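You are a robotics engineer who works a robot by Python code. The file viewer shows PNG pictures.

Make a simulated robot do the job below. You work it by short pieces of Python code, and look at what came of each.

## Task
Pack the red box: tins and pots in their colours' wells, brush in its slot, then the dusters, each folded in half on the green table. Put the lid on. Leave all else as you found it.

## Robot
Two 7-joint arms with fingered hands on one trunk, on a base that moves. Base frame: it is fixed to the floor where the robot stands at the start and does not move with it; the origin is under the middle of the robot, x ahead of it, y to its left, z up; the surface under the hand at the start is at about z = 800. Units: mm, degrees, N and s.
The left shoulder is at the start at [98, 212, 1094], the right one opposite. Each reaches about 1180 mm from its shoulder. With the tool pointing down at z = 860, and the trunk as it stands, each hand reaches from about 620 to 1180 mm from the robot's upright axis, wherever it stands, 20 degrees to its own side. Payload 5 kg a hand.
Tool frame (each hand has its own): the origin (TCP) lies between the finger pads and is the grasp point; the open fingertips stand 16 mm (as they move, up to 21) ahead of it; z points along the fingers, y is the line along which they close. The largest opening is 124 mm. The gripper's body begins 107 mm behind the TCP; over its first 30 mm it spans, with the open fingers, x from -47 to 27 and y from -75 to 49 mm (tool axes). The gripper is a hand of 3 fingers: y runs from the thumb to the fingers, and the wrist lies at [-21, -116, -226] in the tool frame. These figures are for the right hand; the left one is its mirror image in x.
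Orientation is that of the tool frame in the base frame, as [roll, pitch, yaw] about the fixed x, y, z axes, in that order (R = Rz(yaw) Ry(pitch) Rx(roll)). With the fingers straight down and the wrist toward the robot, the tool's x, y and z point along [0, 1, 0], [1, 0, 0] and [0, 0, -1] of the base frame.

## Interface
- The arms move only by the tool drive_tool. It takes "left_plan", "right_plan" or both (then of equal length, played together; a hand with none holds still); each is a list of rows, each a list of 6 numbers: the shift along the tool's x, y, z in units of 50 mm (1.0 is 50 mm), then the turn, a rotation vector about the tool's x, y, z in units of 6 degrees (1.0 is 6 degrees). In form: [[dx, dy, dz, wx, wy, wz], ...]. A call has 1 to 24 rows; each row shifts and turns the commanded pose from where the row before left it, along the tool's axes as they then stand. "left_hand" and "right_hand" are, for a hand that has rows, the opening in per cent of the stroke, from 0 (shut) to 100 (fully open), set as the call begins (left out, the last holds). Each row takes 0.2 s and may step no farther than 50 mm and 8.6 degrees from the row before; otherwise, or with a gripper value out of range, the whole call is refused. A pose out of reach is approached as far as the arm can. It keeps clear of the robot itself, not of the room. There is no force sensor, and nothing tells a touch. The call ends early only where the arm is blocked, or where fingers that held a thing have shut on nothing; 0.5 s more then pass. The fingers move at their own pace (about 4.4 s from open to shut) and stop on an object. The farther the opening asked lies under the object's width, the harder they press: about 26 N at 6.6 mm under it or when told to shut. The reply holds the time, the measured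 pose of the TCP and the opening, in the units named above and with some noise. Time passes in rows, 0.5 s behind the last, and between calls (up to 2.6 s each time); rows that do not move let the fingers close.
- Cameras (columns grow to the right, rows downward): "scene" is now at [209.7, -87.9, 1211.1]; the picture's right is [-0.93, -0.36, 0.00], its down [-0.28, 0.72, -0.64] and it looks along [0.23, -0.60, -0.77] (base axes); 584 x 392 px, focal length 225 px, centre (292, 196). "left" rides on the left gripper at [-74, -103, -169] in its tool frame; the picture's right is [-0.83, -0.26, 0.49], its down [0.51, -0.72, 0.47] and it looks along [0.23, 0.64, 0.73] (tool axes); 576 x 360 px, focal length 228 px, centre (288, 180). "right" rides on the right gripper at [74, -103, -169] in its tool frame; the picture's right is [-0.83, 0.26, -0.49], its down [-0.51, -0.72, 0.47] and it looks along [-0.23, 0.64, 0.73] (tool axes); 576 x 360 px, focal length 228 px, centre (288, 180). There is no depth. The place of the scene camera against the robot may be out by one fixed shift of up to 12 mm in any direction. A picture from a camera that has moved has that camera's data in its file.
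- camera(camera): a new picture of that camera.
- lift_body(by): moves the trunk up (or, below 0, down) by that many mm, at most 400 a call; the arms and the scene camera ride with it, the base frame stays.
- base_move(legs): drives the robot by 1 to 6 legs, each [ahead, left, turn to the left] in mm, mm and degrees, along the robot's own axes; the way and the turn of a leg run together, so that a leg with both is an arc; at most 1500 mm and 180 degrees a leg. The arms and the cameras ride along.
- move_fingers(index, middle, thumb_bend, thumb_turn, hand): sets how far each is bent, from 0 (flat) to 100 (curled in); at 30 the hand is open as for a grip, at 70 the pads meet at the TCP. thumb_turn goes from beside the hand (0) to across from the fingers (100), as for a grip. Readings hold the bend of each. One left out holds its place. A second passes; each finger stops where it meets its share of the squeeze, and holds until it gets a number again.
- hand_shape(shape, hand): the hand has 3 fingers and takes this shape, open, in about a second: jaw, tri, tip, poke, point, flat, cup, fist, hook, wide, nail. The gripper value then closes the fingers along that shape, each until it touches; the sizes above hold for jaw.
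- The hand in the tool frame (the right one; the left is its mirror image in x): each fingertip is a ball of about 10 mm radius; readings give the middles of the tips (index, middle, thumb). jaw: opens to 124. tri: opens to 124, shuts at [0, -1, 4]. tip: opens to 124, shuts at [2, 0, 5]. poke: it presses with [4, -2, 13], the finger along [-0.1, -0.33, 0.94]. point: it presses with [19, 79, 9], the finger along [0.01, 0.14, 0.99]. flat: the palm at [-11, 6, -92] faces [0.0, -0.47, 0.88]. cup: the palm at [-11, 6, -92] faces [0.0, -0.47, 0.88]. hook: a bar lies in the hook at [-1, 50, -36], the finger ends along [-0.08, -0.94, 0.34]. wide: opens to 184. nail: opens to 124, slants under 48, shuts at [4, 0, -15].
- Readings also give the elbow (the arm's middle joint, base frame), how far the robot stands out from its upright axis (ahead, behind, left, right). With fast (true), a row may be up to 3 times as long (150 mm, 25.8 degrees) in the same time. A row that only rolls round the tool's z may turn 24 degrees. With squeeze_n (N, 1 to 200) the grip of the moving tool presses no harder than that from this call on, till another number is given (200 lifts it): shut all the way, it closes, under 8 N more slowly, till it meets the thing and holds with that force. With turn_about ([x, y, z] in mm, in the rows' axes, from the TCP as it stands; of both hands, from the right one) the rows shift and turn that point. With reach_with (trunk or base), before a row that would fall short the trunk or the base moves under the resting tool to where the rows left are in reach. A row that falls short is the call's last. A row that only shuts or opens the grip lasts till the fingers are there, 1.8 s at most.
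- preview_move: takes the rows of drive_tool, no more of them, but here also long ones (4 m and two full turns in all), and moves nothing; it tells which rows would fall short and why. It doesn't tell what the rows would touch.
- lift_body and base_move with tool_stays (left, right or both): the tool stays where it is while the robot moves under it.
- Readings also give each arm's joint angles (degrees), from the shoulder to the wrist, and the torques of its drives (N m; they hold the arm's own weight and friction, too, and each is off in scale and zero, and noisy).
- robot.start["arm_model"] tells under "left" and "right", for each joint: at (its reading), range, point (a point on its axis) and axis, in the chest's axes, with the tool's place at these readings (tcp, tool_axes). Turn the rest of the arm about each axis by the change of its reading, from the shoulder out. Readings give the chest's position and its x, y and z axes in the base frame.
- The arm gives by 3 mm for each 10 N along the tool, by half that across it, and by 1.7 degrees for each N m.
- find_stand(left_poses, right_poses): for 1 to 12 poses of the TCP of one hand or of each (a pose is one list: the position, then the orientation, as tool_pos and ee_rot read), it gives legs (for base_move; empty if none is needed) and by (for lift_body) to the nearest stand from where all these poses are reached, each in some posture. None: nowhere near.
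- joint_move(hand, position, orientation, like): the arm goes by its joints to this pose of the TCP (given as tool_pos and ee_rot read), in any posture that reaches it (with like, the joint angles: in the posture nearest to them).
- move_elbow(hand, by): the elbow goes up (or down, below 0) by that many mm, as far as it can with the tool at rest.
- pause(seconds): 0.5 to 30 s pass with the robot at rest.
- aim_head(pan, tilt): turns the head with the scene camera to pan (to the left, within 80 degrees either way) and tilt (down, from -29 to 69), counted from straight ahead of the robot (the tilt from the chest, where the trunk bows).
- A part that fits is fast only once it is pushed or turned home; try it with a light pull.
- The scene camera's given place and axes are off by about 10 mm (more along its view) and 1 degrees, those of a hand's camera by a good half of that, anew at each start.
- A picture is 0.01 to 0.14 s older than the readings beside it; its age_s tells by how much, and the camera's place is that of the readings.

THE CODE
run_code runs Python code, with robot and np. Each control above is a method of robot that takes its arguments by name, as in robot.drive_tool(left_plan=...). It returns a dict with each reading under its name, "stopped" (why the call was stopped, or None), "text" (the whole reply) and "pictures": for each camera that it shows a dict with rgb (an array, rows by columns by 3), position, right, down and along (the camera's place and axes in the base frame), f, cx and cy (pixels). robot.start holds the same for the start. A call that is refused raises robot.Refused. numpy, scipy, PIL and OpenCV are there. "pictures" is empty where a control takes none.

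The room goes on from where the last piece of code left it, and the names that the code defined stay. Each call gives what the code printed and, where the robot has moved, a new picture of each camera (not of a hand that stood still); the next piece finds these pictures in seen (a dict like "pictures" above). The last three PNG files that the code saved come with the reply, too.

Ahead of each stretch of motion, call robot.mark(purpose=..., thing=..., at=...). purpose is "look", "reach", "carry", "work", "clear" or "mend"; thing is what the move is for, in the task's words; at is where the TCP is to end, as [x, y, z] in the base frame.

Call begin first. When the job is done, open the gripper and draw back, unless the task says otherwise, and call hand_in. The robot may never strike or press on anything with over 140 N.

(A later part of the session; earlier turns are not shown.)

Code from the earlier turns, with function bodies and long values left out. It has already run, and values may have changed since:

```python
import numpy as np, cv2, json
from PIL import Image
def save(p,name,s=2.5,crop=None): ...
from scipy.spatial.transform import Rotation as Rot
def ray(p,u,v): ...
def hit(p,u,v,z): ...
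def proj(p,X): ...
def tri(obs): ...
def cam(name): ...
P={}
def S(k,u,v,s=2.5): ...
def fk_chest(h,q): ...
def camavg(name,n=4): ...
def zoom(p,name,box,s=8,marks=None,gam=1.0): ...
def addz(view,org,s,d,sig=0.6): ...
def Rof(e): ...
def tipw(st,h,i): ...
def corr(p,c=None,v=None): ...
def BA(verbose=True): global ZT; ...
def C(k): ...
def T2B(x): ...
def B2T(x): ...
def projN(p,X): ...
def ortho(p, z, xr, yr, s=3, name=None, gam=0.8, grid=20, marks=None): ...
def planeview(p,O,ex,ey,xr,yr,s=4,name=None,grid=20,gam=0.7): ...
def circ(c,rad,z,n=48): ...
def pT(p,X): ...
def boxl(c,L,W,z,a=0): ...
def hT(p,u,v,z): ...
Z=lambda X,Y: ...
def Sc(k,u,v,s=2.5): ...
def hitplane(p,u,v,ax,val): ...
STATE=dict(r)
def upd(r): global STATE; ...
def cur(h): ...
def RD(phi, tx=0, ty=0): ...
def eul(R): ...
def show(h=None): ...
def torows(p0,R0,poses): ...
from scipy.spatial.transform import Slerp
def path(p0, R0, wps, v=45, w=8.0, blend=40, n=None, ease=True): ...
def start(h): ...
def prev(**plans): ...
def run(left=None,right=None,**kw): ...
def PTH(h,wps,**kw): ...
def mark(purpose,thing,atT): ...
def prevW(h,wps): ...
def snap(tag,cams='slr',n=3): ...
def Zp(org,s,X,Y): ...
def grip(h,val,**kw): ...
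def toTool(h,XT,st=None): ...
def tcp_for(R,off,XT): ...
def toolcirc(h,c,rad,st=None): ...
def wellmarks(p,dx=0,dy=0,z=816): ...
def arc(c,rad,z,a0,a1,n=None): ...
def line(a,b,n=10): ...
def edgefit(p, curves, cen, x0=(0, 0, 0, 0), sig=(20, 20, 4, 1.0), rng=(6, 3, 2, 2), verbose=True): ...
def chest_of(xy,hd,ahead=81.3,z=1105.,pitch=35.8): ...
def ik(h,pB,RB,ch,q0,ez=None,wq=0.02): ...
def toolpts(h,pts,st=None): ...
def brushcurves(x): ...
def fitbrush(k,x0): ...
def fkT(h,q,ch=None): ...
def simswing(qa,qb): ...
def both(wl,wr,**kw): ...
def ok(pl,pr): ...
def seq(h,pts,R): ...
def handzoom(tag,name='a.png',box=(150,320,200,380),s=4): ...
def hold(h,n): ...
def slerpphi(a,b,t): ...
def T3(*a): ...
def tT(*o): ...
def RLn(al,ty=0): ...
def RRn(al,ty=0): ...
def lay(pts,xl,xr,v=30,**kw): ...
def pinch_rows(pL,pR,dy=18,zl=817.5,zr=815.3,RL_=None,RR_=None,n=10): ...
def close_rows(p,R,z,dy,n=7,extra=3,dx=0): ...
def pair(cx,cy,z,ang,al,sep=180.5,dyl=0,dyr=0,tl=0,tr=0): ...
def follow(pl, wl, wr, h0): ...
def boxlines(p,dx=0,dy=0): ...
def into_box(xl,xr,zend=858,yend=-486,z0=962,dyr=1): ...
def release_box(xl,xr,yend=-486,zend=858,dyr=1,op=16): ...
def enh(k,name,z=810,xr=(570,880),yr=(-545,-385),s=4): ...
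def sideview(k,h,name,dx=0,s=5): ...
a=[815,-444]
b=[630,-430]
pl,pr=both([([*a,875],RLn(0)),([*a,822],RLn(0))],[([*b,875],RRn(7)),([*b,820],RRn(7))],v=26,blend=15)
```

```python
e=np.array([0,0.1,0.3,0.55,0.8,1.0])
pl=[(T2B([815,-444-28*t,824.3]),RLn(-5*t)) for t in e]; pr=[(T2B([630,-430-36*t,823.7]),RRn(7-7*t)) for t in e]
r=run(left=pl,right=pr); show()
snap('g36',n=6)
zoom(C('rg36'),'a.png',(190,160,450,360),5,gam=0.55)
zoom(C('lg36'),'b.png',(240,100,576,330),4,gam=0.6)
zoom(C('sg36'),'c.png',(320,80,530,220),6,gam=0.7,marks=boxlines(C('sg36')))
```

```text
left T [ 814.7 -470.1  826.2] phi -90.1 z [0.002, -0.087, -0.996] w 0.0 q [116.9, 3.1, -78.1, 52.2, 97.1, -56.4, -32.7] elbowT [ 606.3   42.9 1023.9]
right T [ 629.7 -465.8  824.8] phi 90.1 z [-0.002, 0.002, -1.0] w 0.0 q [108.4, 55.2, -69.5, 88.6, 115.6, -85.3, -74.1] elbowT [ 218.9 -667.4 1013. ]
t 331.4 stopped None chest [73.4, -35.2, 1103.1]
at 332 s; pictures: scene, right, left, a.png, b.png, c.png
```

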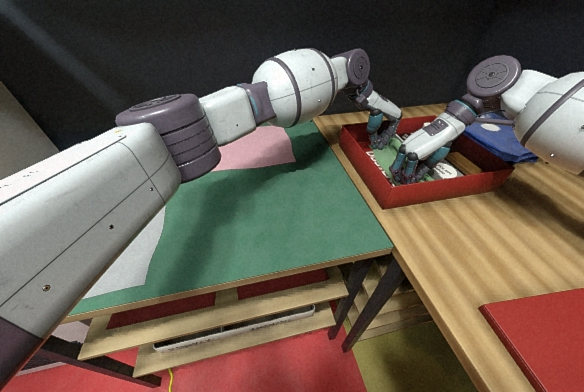

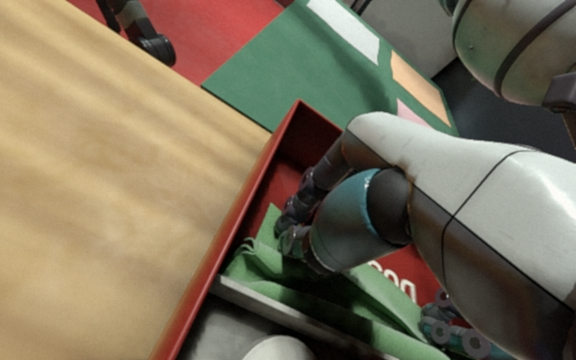

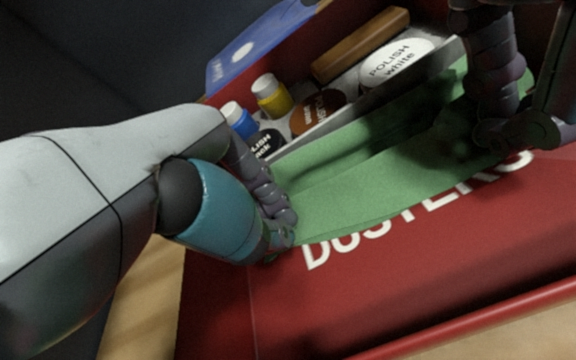

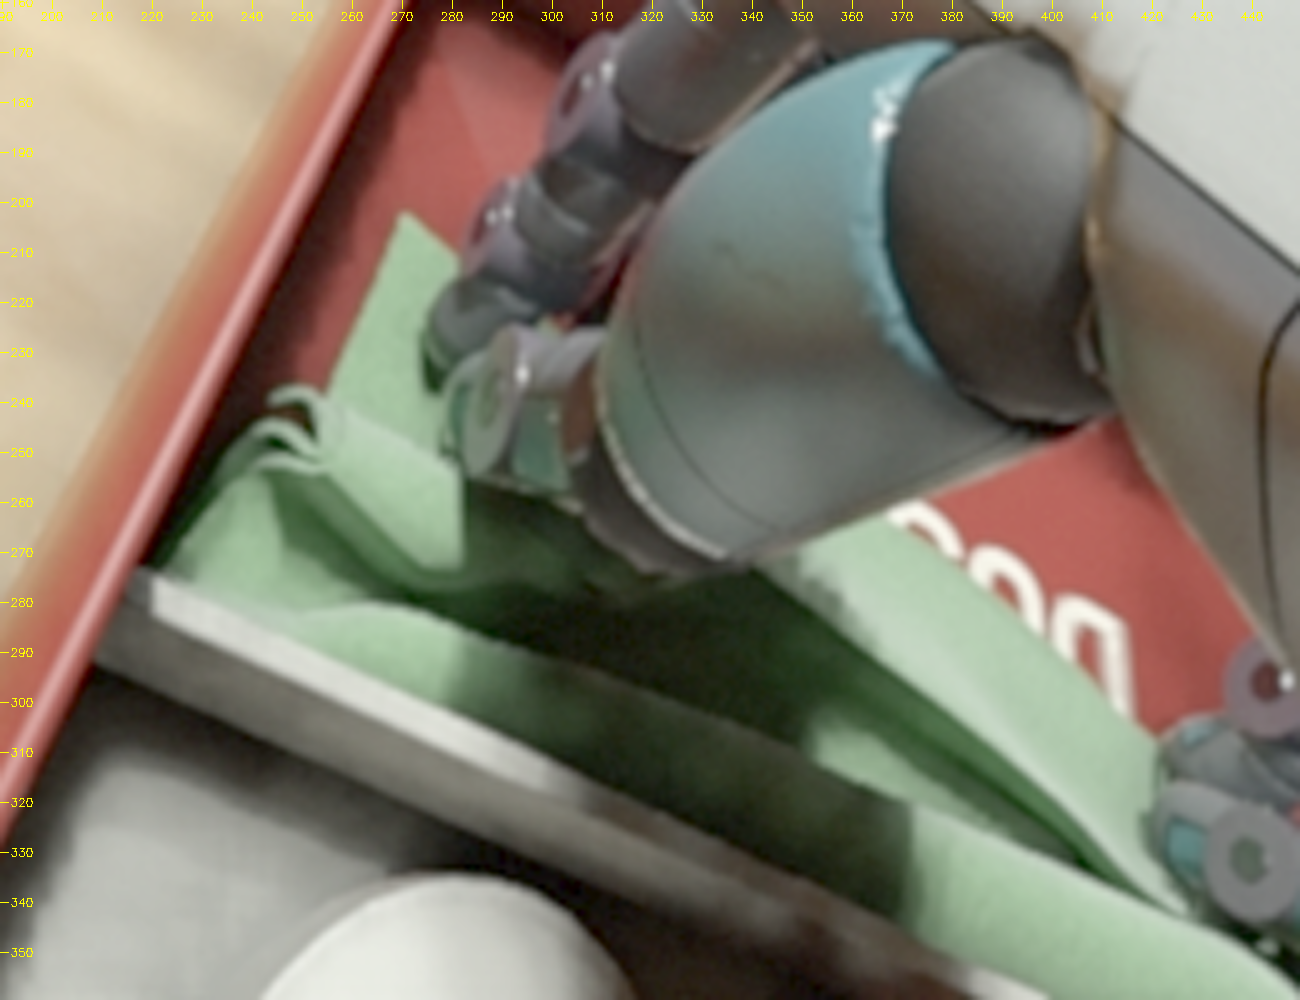

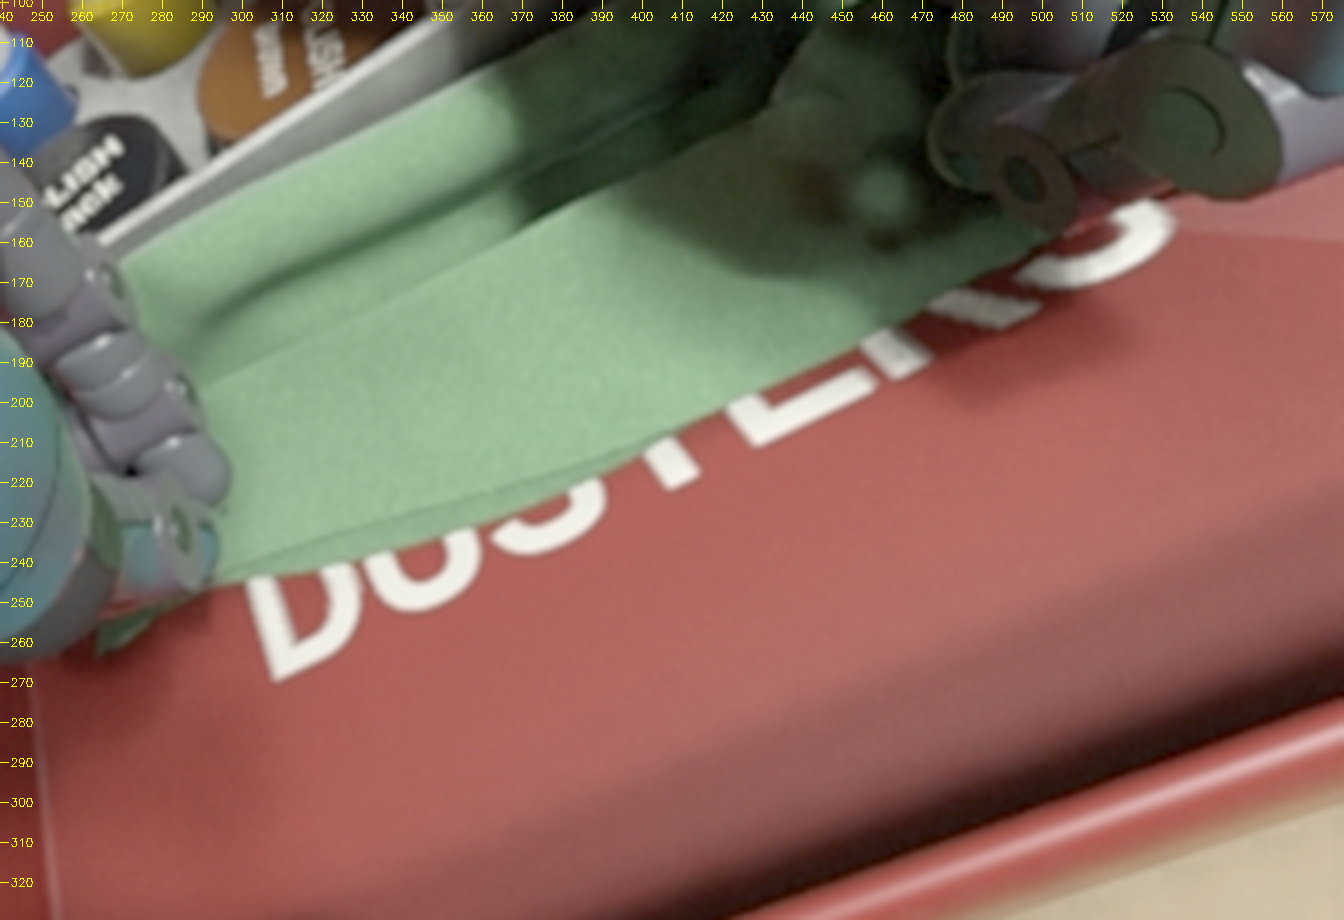

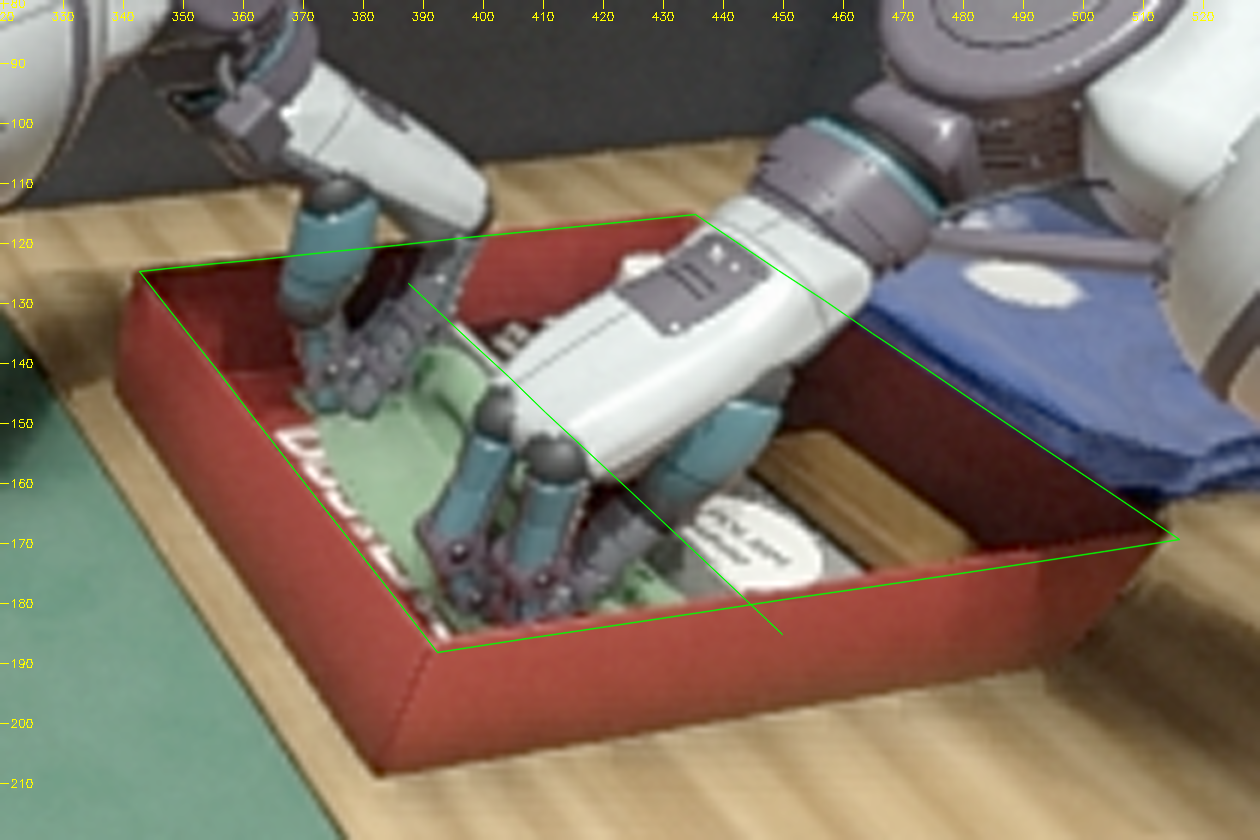

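```python
e=np.array([0.1,0.3,0.55,0.8,1.0])
pl=[(T2B([815,-472+36*t,824.0]),RLn(-5+6*t)) for t in e]; pr=[(T2B([630,-466+36*t,823.3]),RRn(7*t)) for t in e]
for dz,dy in ((6,0),(22,0),(50,0),(80,4),(105,14)):
    pl.append((T2B([815,-436+dy,824+dz]),RLn(1))); pr.append((T2B([630,-430+dy,823+dz]),RRn(7 if dz<60 else 3)))
mark('mend','green duster',[815,-422,929])
r=run(left=pl,right=pr); show()
snap('g37',n=6)
ortho(C('lg37'),812,(560,890),(-560,-340),3,'a.png',gam=0.7)
ortho(C('rg37'),812,(560,890),(-560,-340),3,'b.png',gam=0.6)
zoom(C('sg37'),'c.png',(320,80,530,220),6,gam=0.7,marks=boxlines(C('sg37')))
```

```text
left T [ 814.9 -420.4  929.5] phi -90.1 z [-0.003, 0.017, -1.0] w 0.0 q [124.9, 6.8, -78.1, 56.9, 98.6, -66.9, -27.2] elbowT [ 618.3   71.2 1090. ]
right T [ 629.4 -414.8  928.3] phi 90.0 z [-0.0, 0.052, -0.999] w 0.0 q [115.0, 53.6, -67.5, 92.2, 120.8, -87.6, -65.0] elbowT [ 237.5 -663.9 1045.9]
t 334.6 stopped None chest [73.7, -35.9, 1102.9]
at 335 s; pictures: scene, right, left, a.png, b.png, c.png
```

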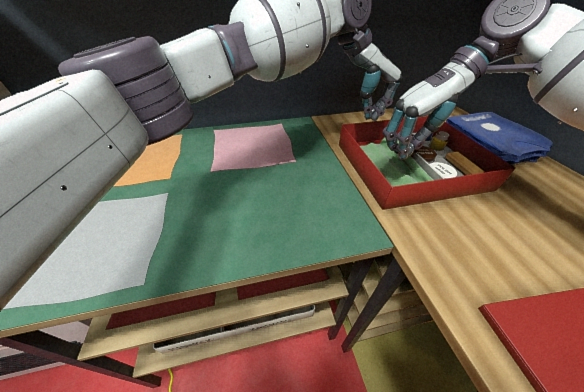

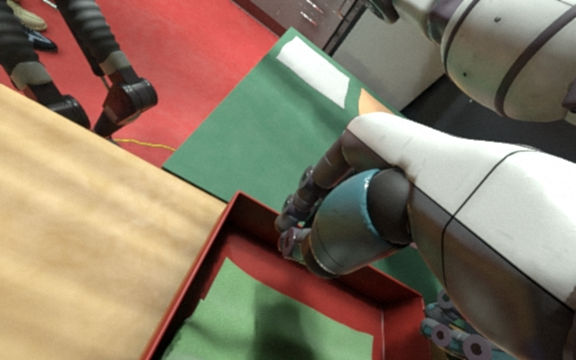

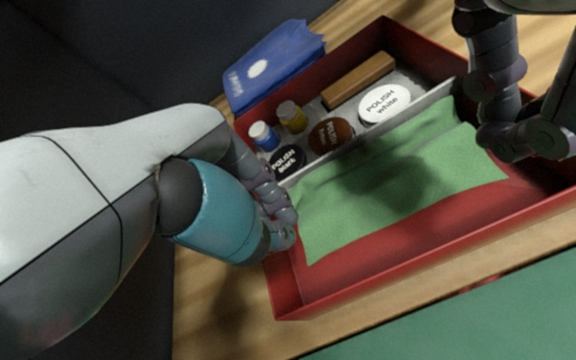

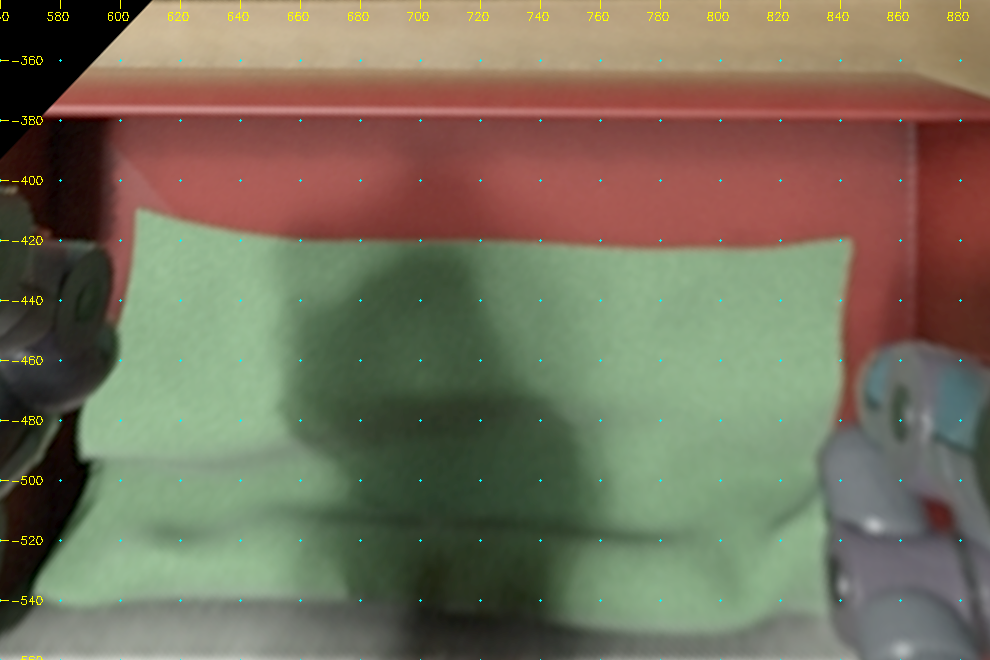

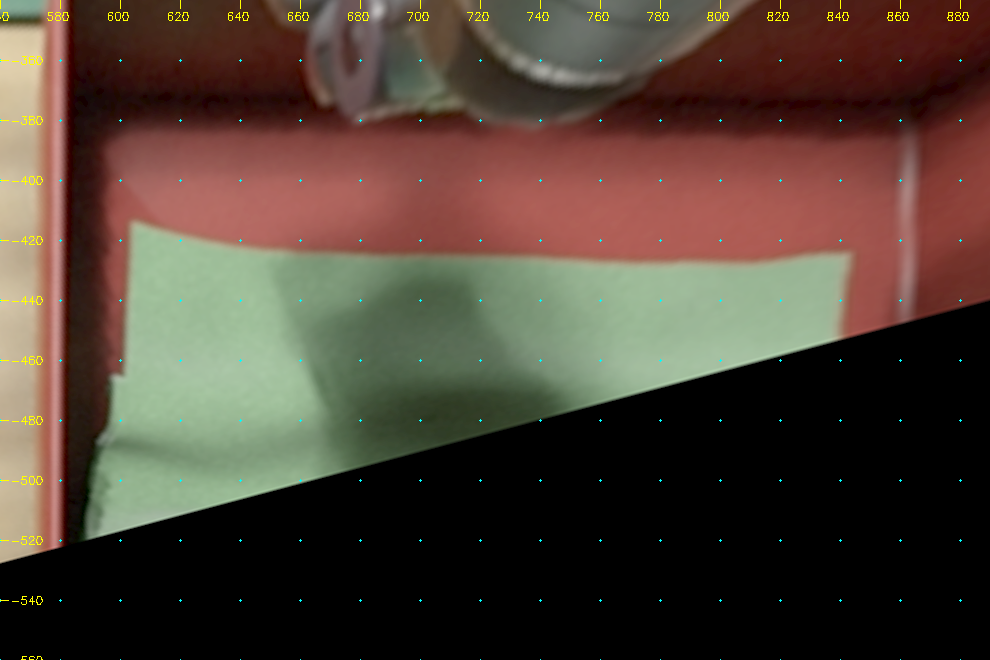

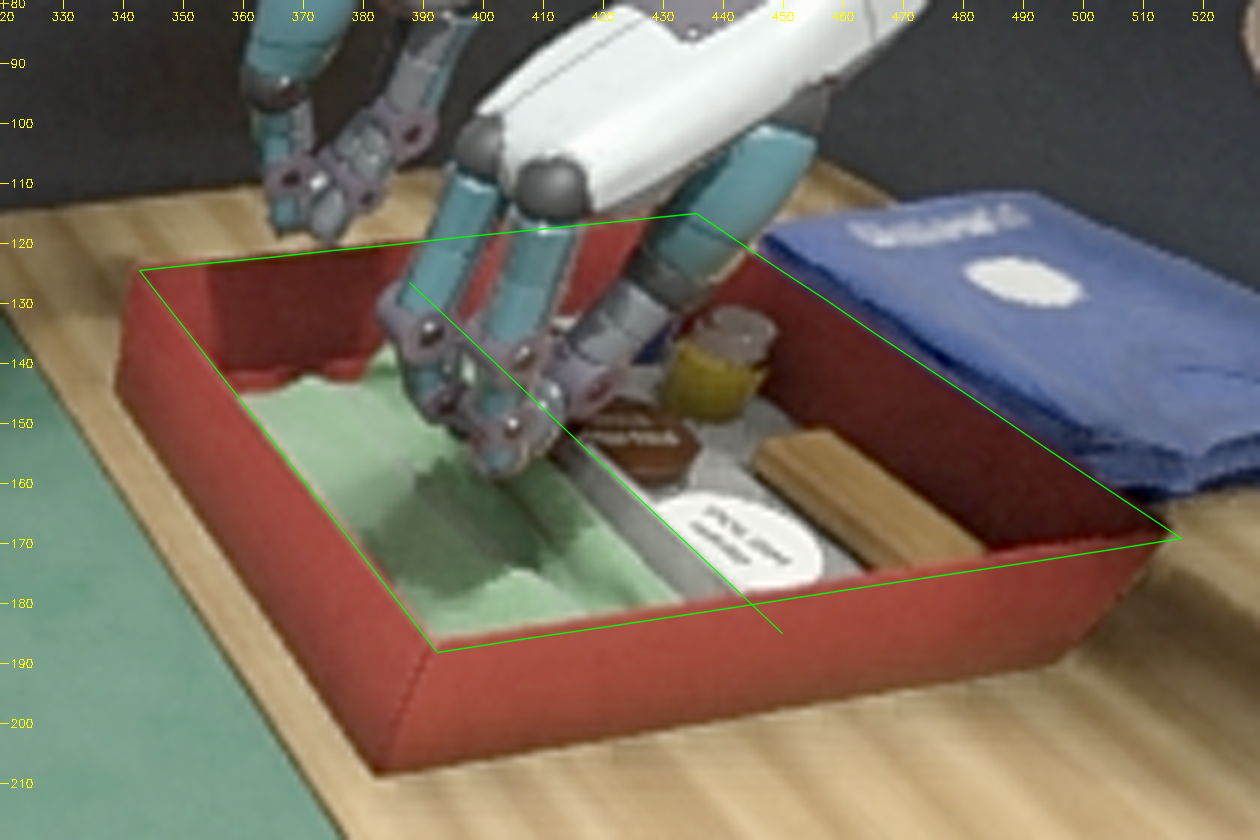

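```python
snap('g37',n=15)
zoom(C('rg37'),'a.png',(150,245,270,360),9,gam=0.5)
zoom(C('rg35'),'b.png',(190,195,300,350),7,gam=0.5)
zoom(C('rg36'),'c.png',(210,195,300,290),11,gam=0.5)
```

```text
at 335 s; pictures: a.png, b.png, c.png
```

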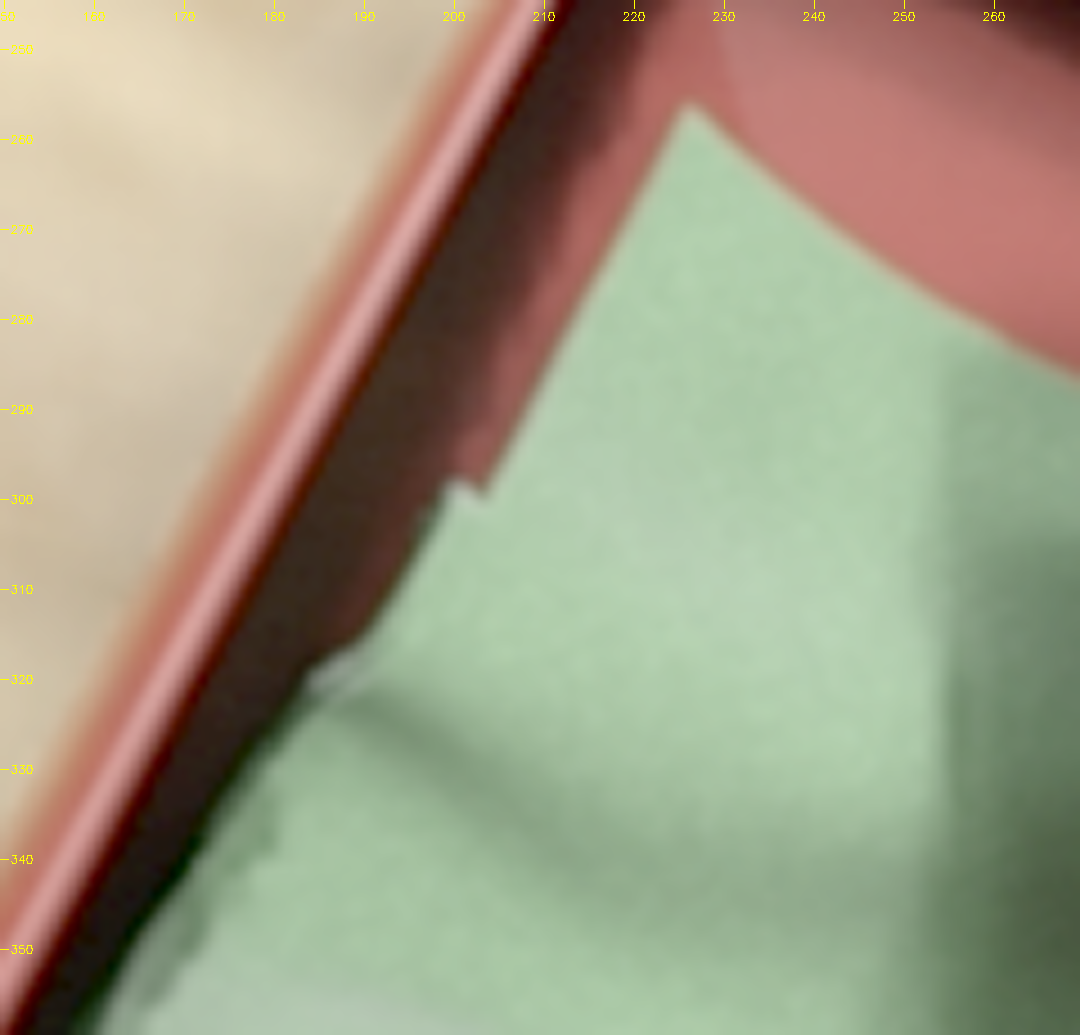

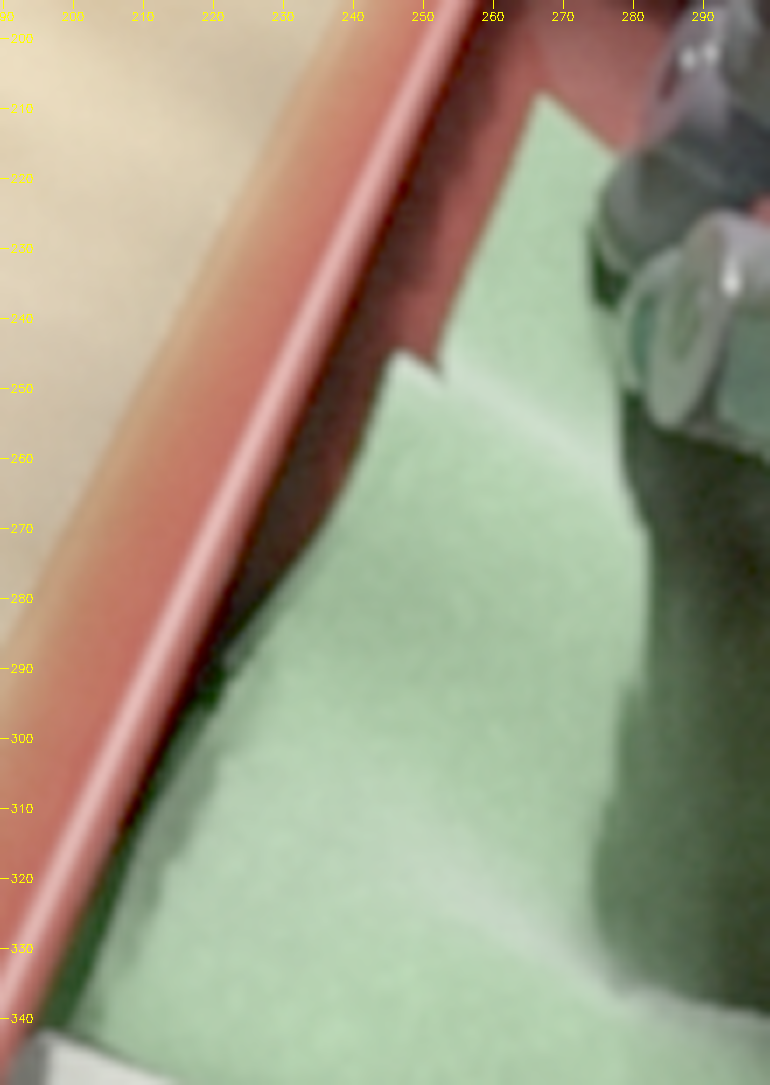

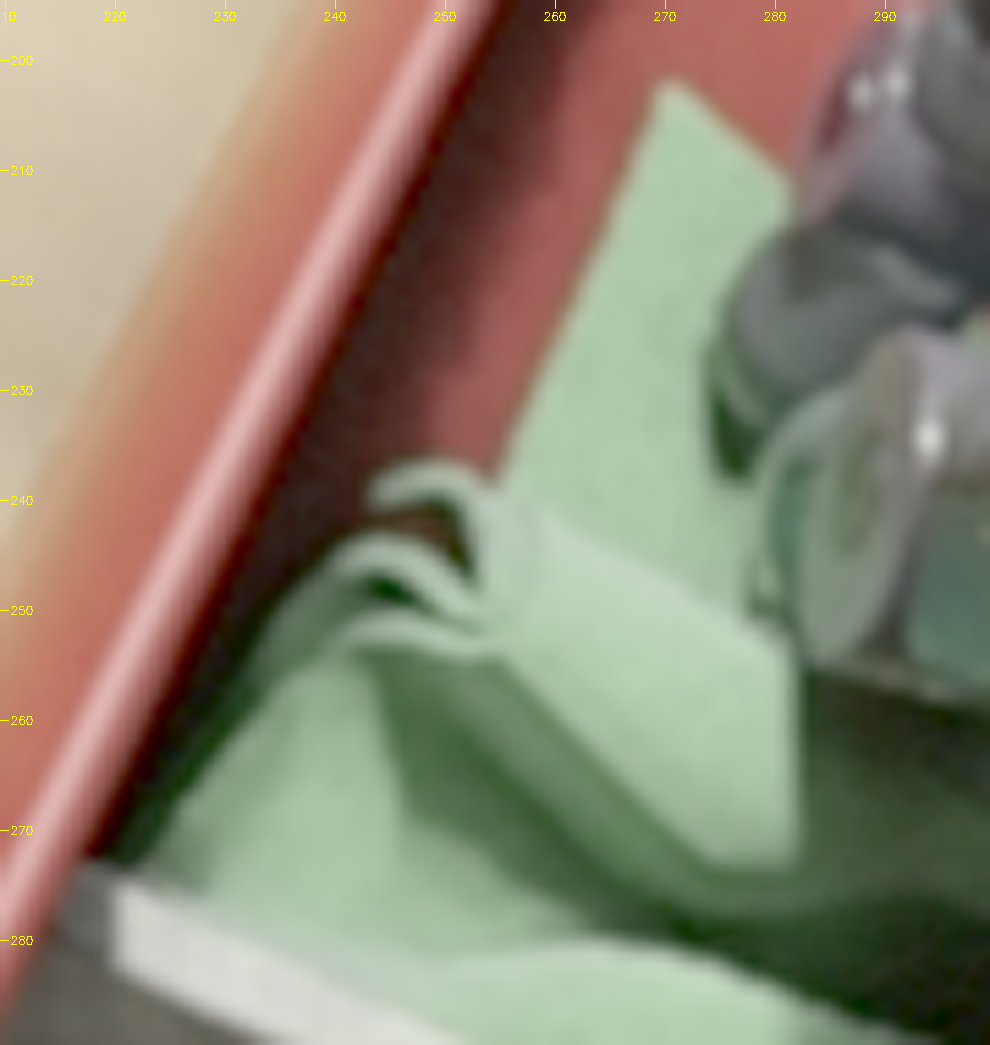

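```python
def stroke(h,p0,p1,z,R0,R1,n=5,up=(6,18,30),hov=22,v=24,pre=None):
    ap=PTH(h,(pre or [])+[([p0[0],p0[1],z+hov],R0),([p0[0],p0[1],z],R0)],v=v,blend=10)
    sl=Slerp([0,1],Rot.from_matrix([R0,R1])); t=np.arange(1,n+1)/n; e=0.5*t+0.5*t*t*(3-2*t)
    mid=[(T2B([p0[0]+(p1[0]-p0[0])*a,p0[1]+(p1[1]-p0[1])*a,z]),sl(a).as_matrix()) for a in e]
    end=[mid[-1]]+[(T2B([p1[0],p1[1],z+d]),R1) for d in up]
    return ap,mid,end
def join2(A,B):
    out=[[],[]]
    for a,b in zip(A,B):
        n=max(len(a),len(b)); 
        out[0]+=a+[a[-1]]*(n-len(a)); out[1]+=b+[b[-1]]*(n-len(b))
    return out
A=stroke('left',(815,-435),(813,-480),824,RLn(0),RLn(-9),n=6,up=(6,18,32,42))
B=stroke('right',(628,-435),(662,-455),823.2,RRn(6),RRn(2),n=6,up=(6,18,32,42))
pl,pr=join2(A,B); print(len(pl))
mark('mend','green duster',[813,-480,866])
r=run(left=pl,right=pr); show()
snap('g38',n=6)
ortho(C('lg38'),812,(560,890),(-560,-380),3,'a.png',gam=0.7)
ortho(C('rg38'),812,(560,890),(-560,-380),3,'b.png',gam=0.6)
zoom(C('rg38'),'c.png',(170,190,330,340),6,gam=0.5)
```

```text
17
left T [ 812.8 -479.3  867. ] phi -90.0 z [-0.002, -0.156, -0.988] w 0.0 q [118.2, 4.1, -76.3, 54.3, 98.6, -55.3, -32.0] elbowT [ 609.9   50.5 1034. ]
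right T [ 661.4 -455.3  864.8] phi 90.1 z [0.002, 0.037, -0.999] w 0.0 q [111.7, 51.4, -68.6, 83.9, 117.6, -87.9, -73.1] elbowT [ 250.8 -655.3 1023.2]
t 339.2 stopped None chest [73.7, -35.6, 1102.1]
at 340 s; pictures: scene, right, left, a.png, b.png, c.png
```

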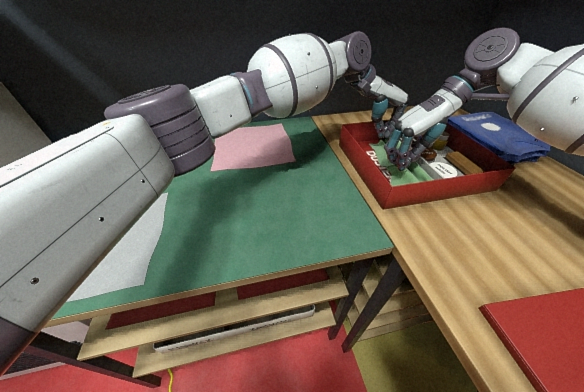

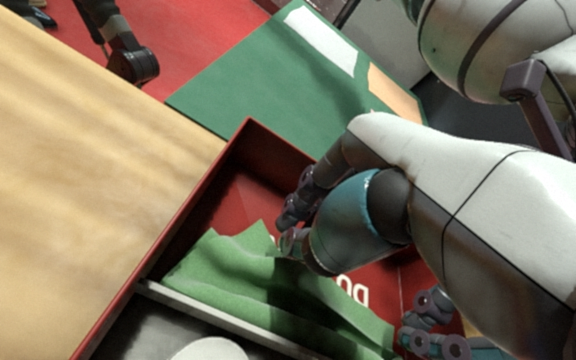

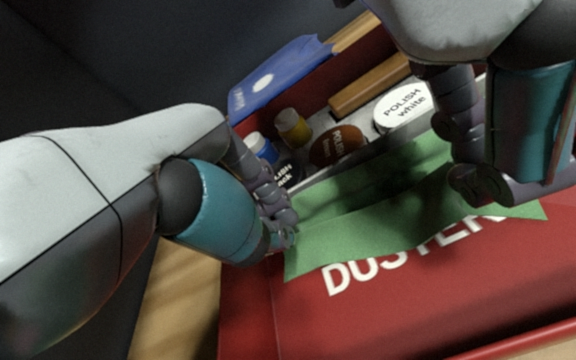

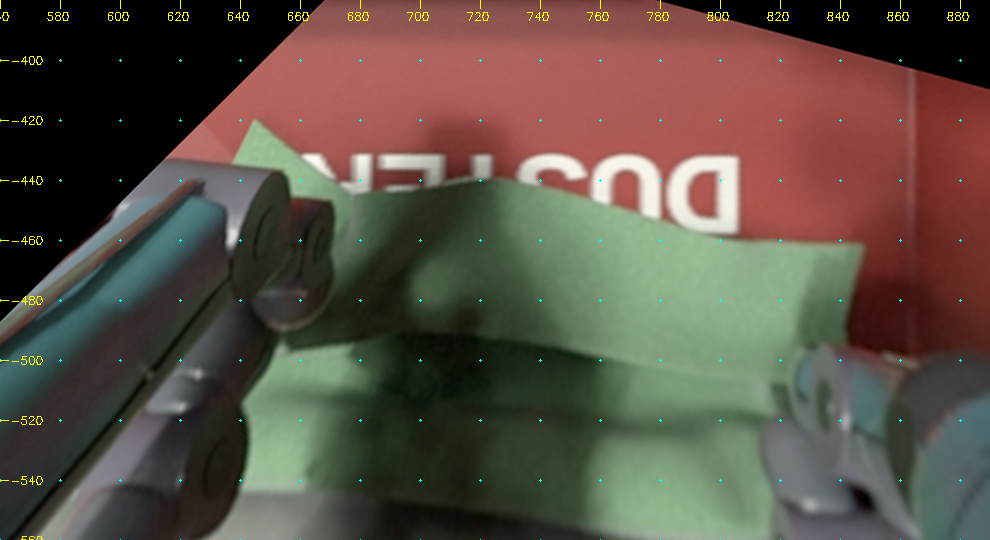

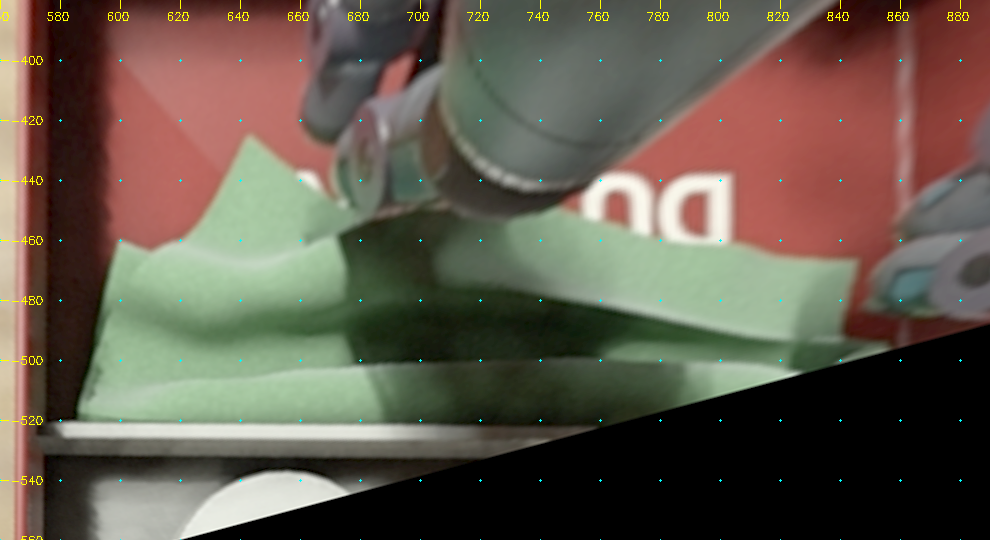

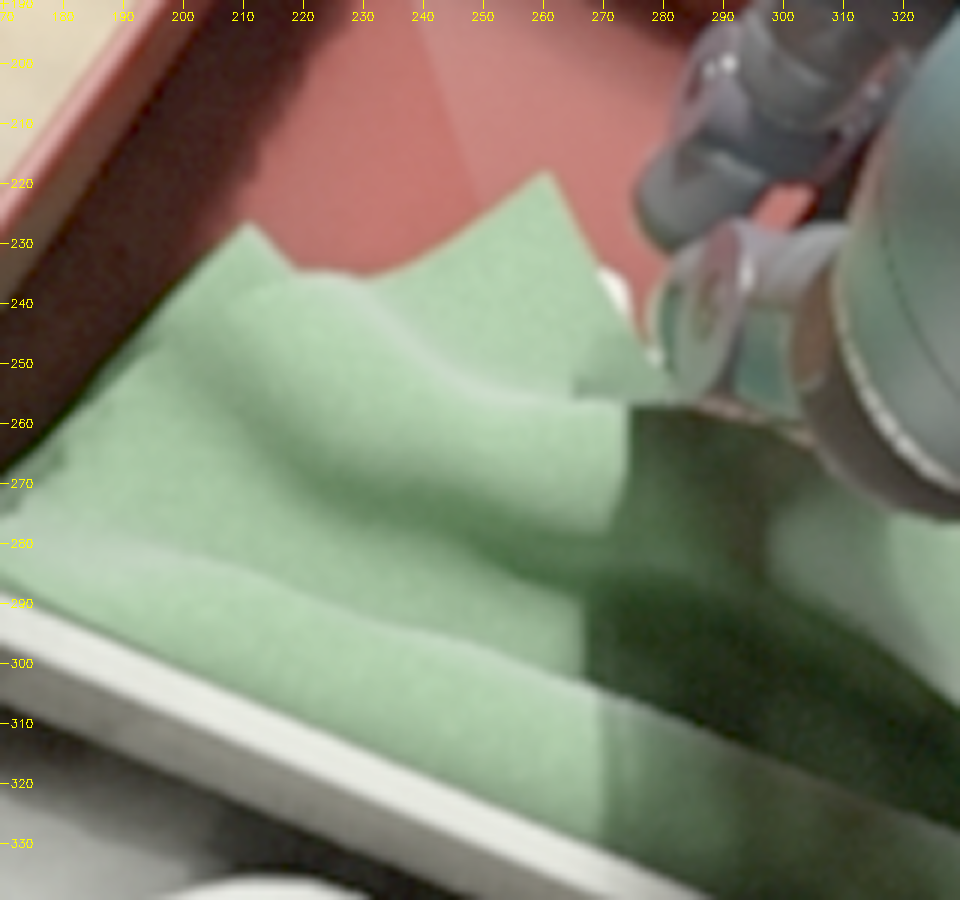

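```python
snap('g38',n=12)
zoom(C('lg38'),'a.png',(270,160,480,300),6.5,gam=0.6)
zoom(C('rg38'),'b.png',(300,270,420,360),10,gam=0.5)
```

```text
at 340 s; pictures: a.png, b.png
```

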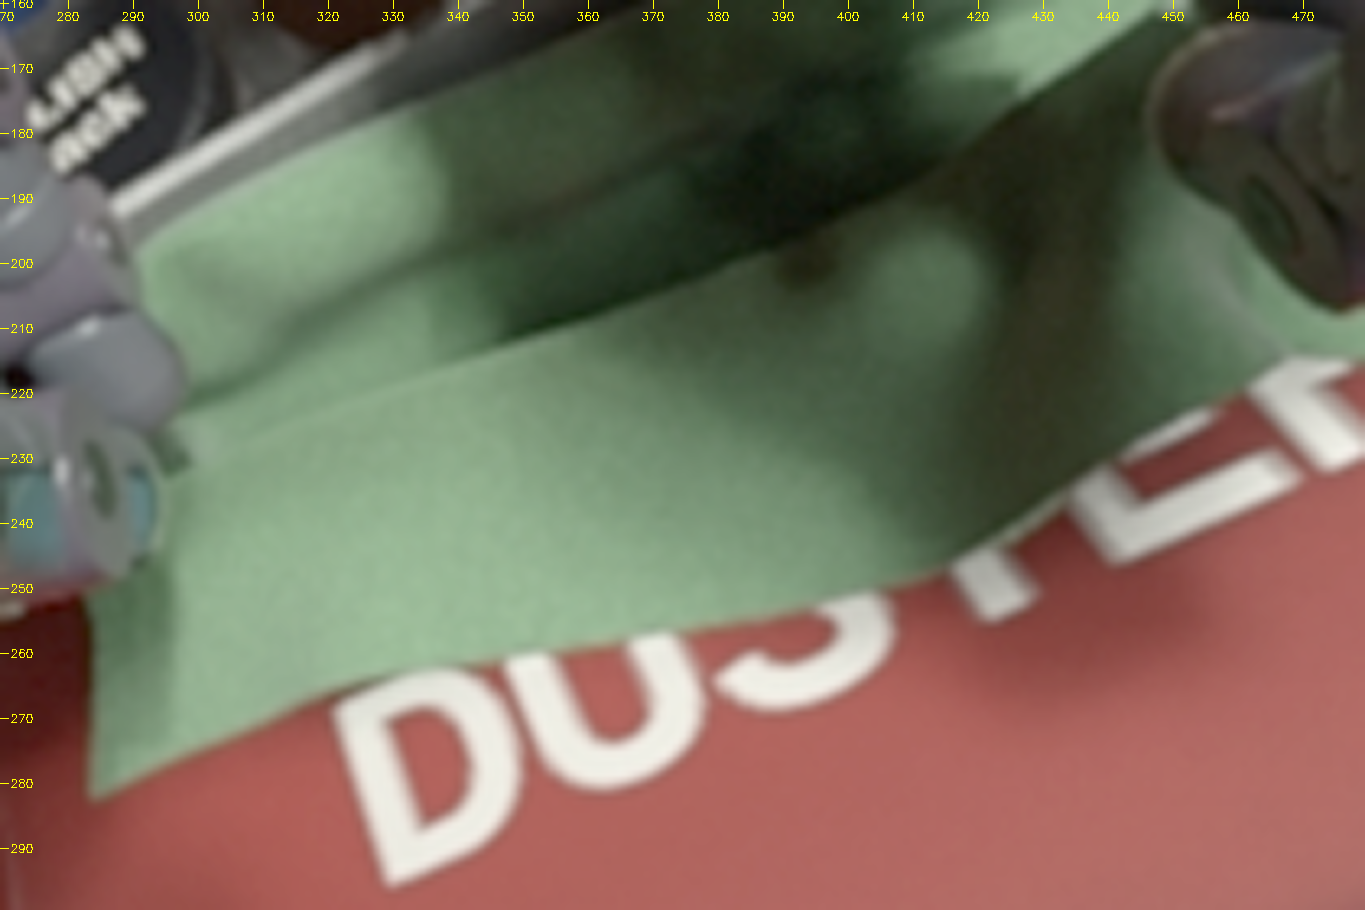

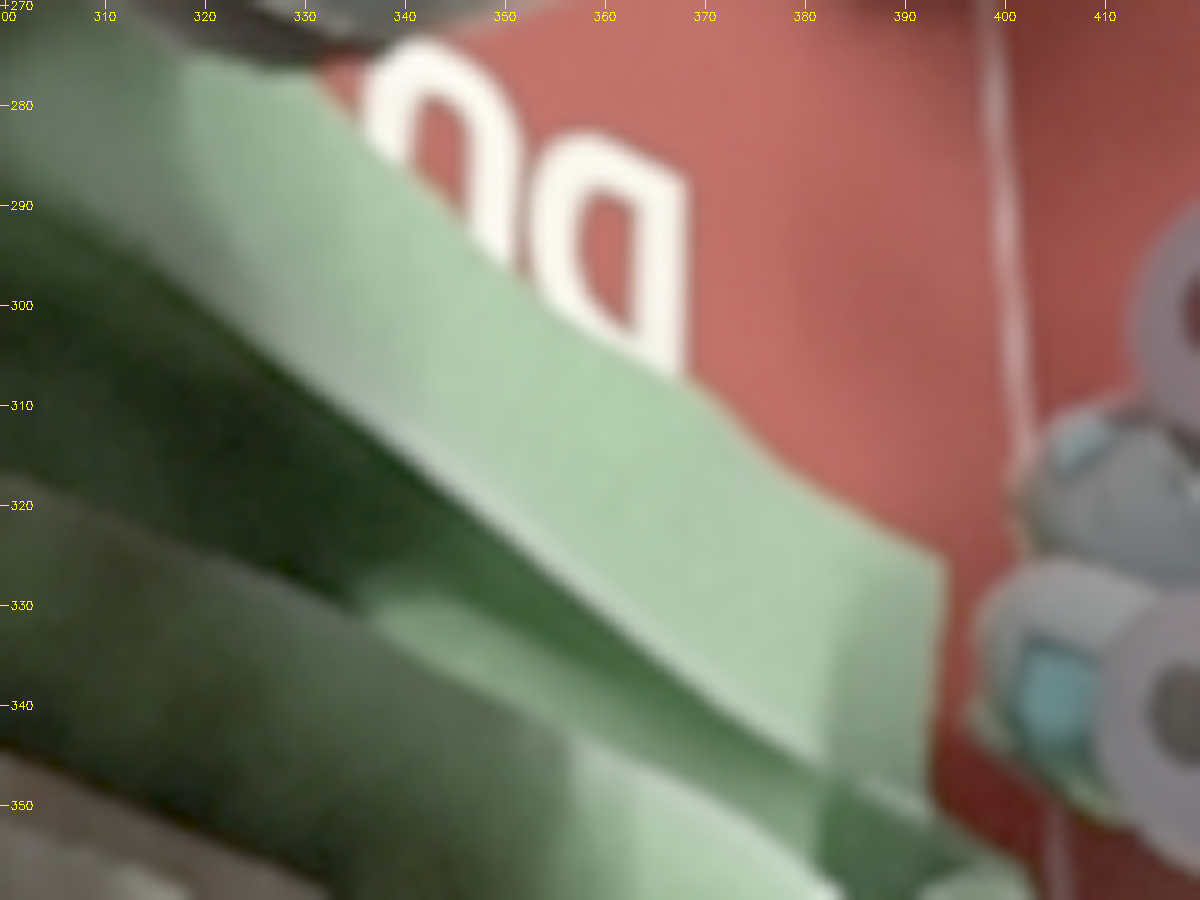

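```python
A=stroke('left',(816,-480),(816,-437),823.8,RLn(-9),RLn(0),n=6,up=(6,18,32,42))
B=stroke('right',(612,-476),(613,-428),823.2,RRn(-4),RRn(3),n=6,up=(6,18,32,42),hov=30)
pl,pr=join2(A,B); print(len(pl))
mark('mend','green duster',[816,-437,866])
r=run(left=pl,right=pr); show()
snap('g39',n=8)
ortho(C('lg39'),812,(560,890),(-560,-380),3,'a.png',gam=0.7)
ortho(C('rg39'),812,(560,890),(-560,-380),3,'b.png',gam=0.6)
zoom(C('rg39'),'c.png',(180,190,330,350),6,gam=0.5)
```

```text
16
left T [ 815.6 -435.9  866.7] phi -90.1 z [0.002, -0.0, -1.0] w 0.0 q [120.8, 5.6, -79.1, 55.6, 96.8, -62.4, -29.0] elbowT [ 615.1   61.5 1054.9]
right T [ 612.4 -428.2  866. ] phi 90.0 z [0.002, 0.056, -0.998] w 0.0 q [109.4, 56.5, -67.8, 94.4, 119.0, -84.1, -68.9] elbowT [ 210.4 -672.  1022.1]
t 344.1 stopped None chest [73.8, -35.8, 1103.0]
at 345 s; pictures: scene, right, left, a.png, b.png, c.png
```

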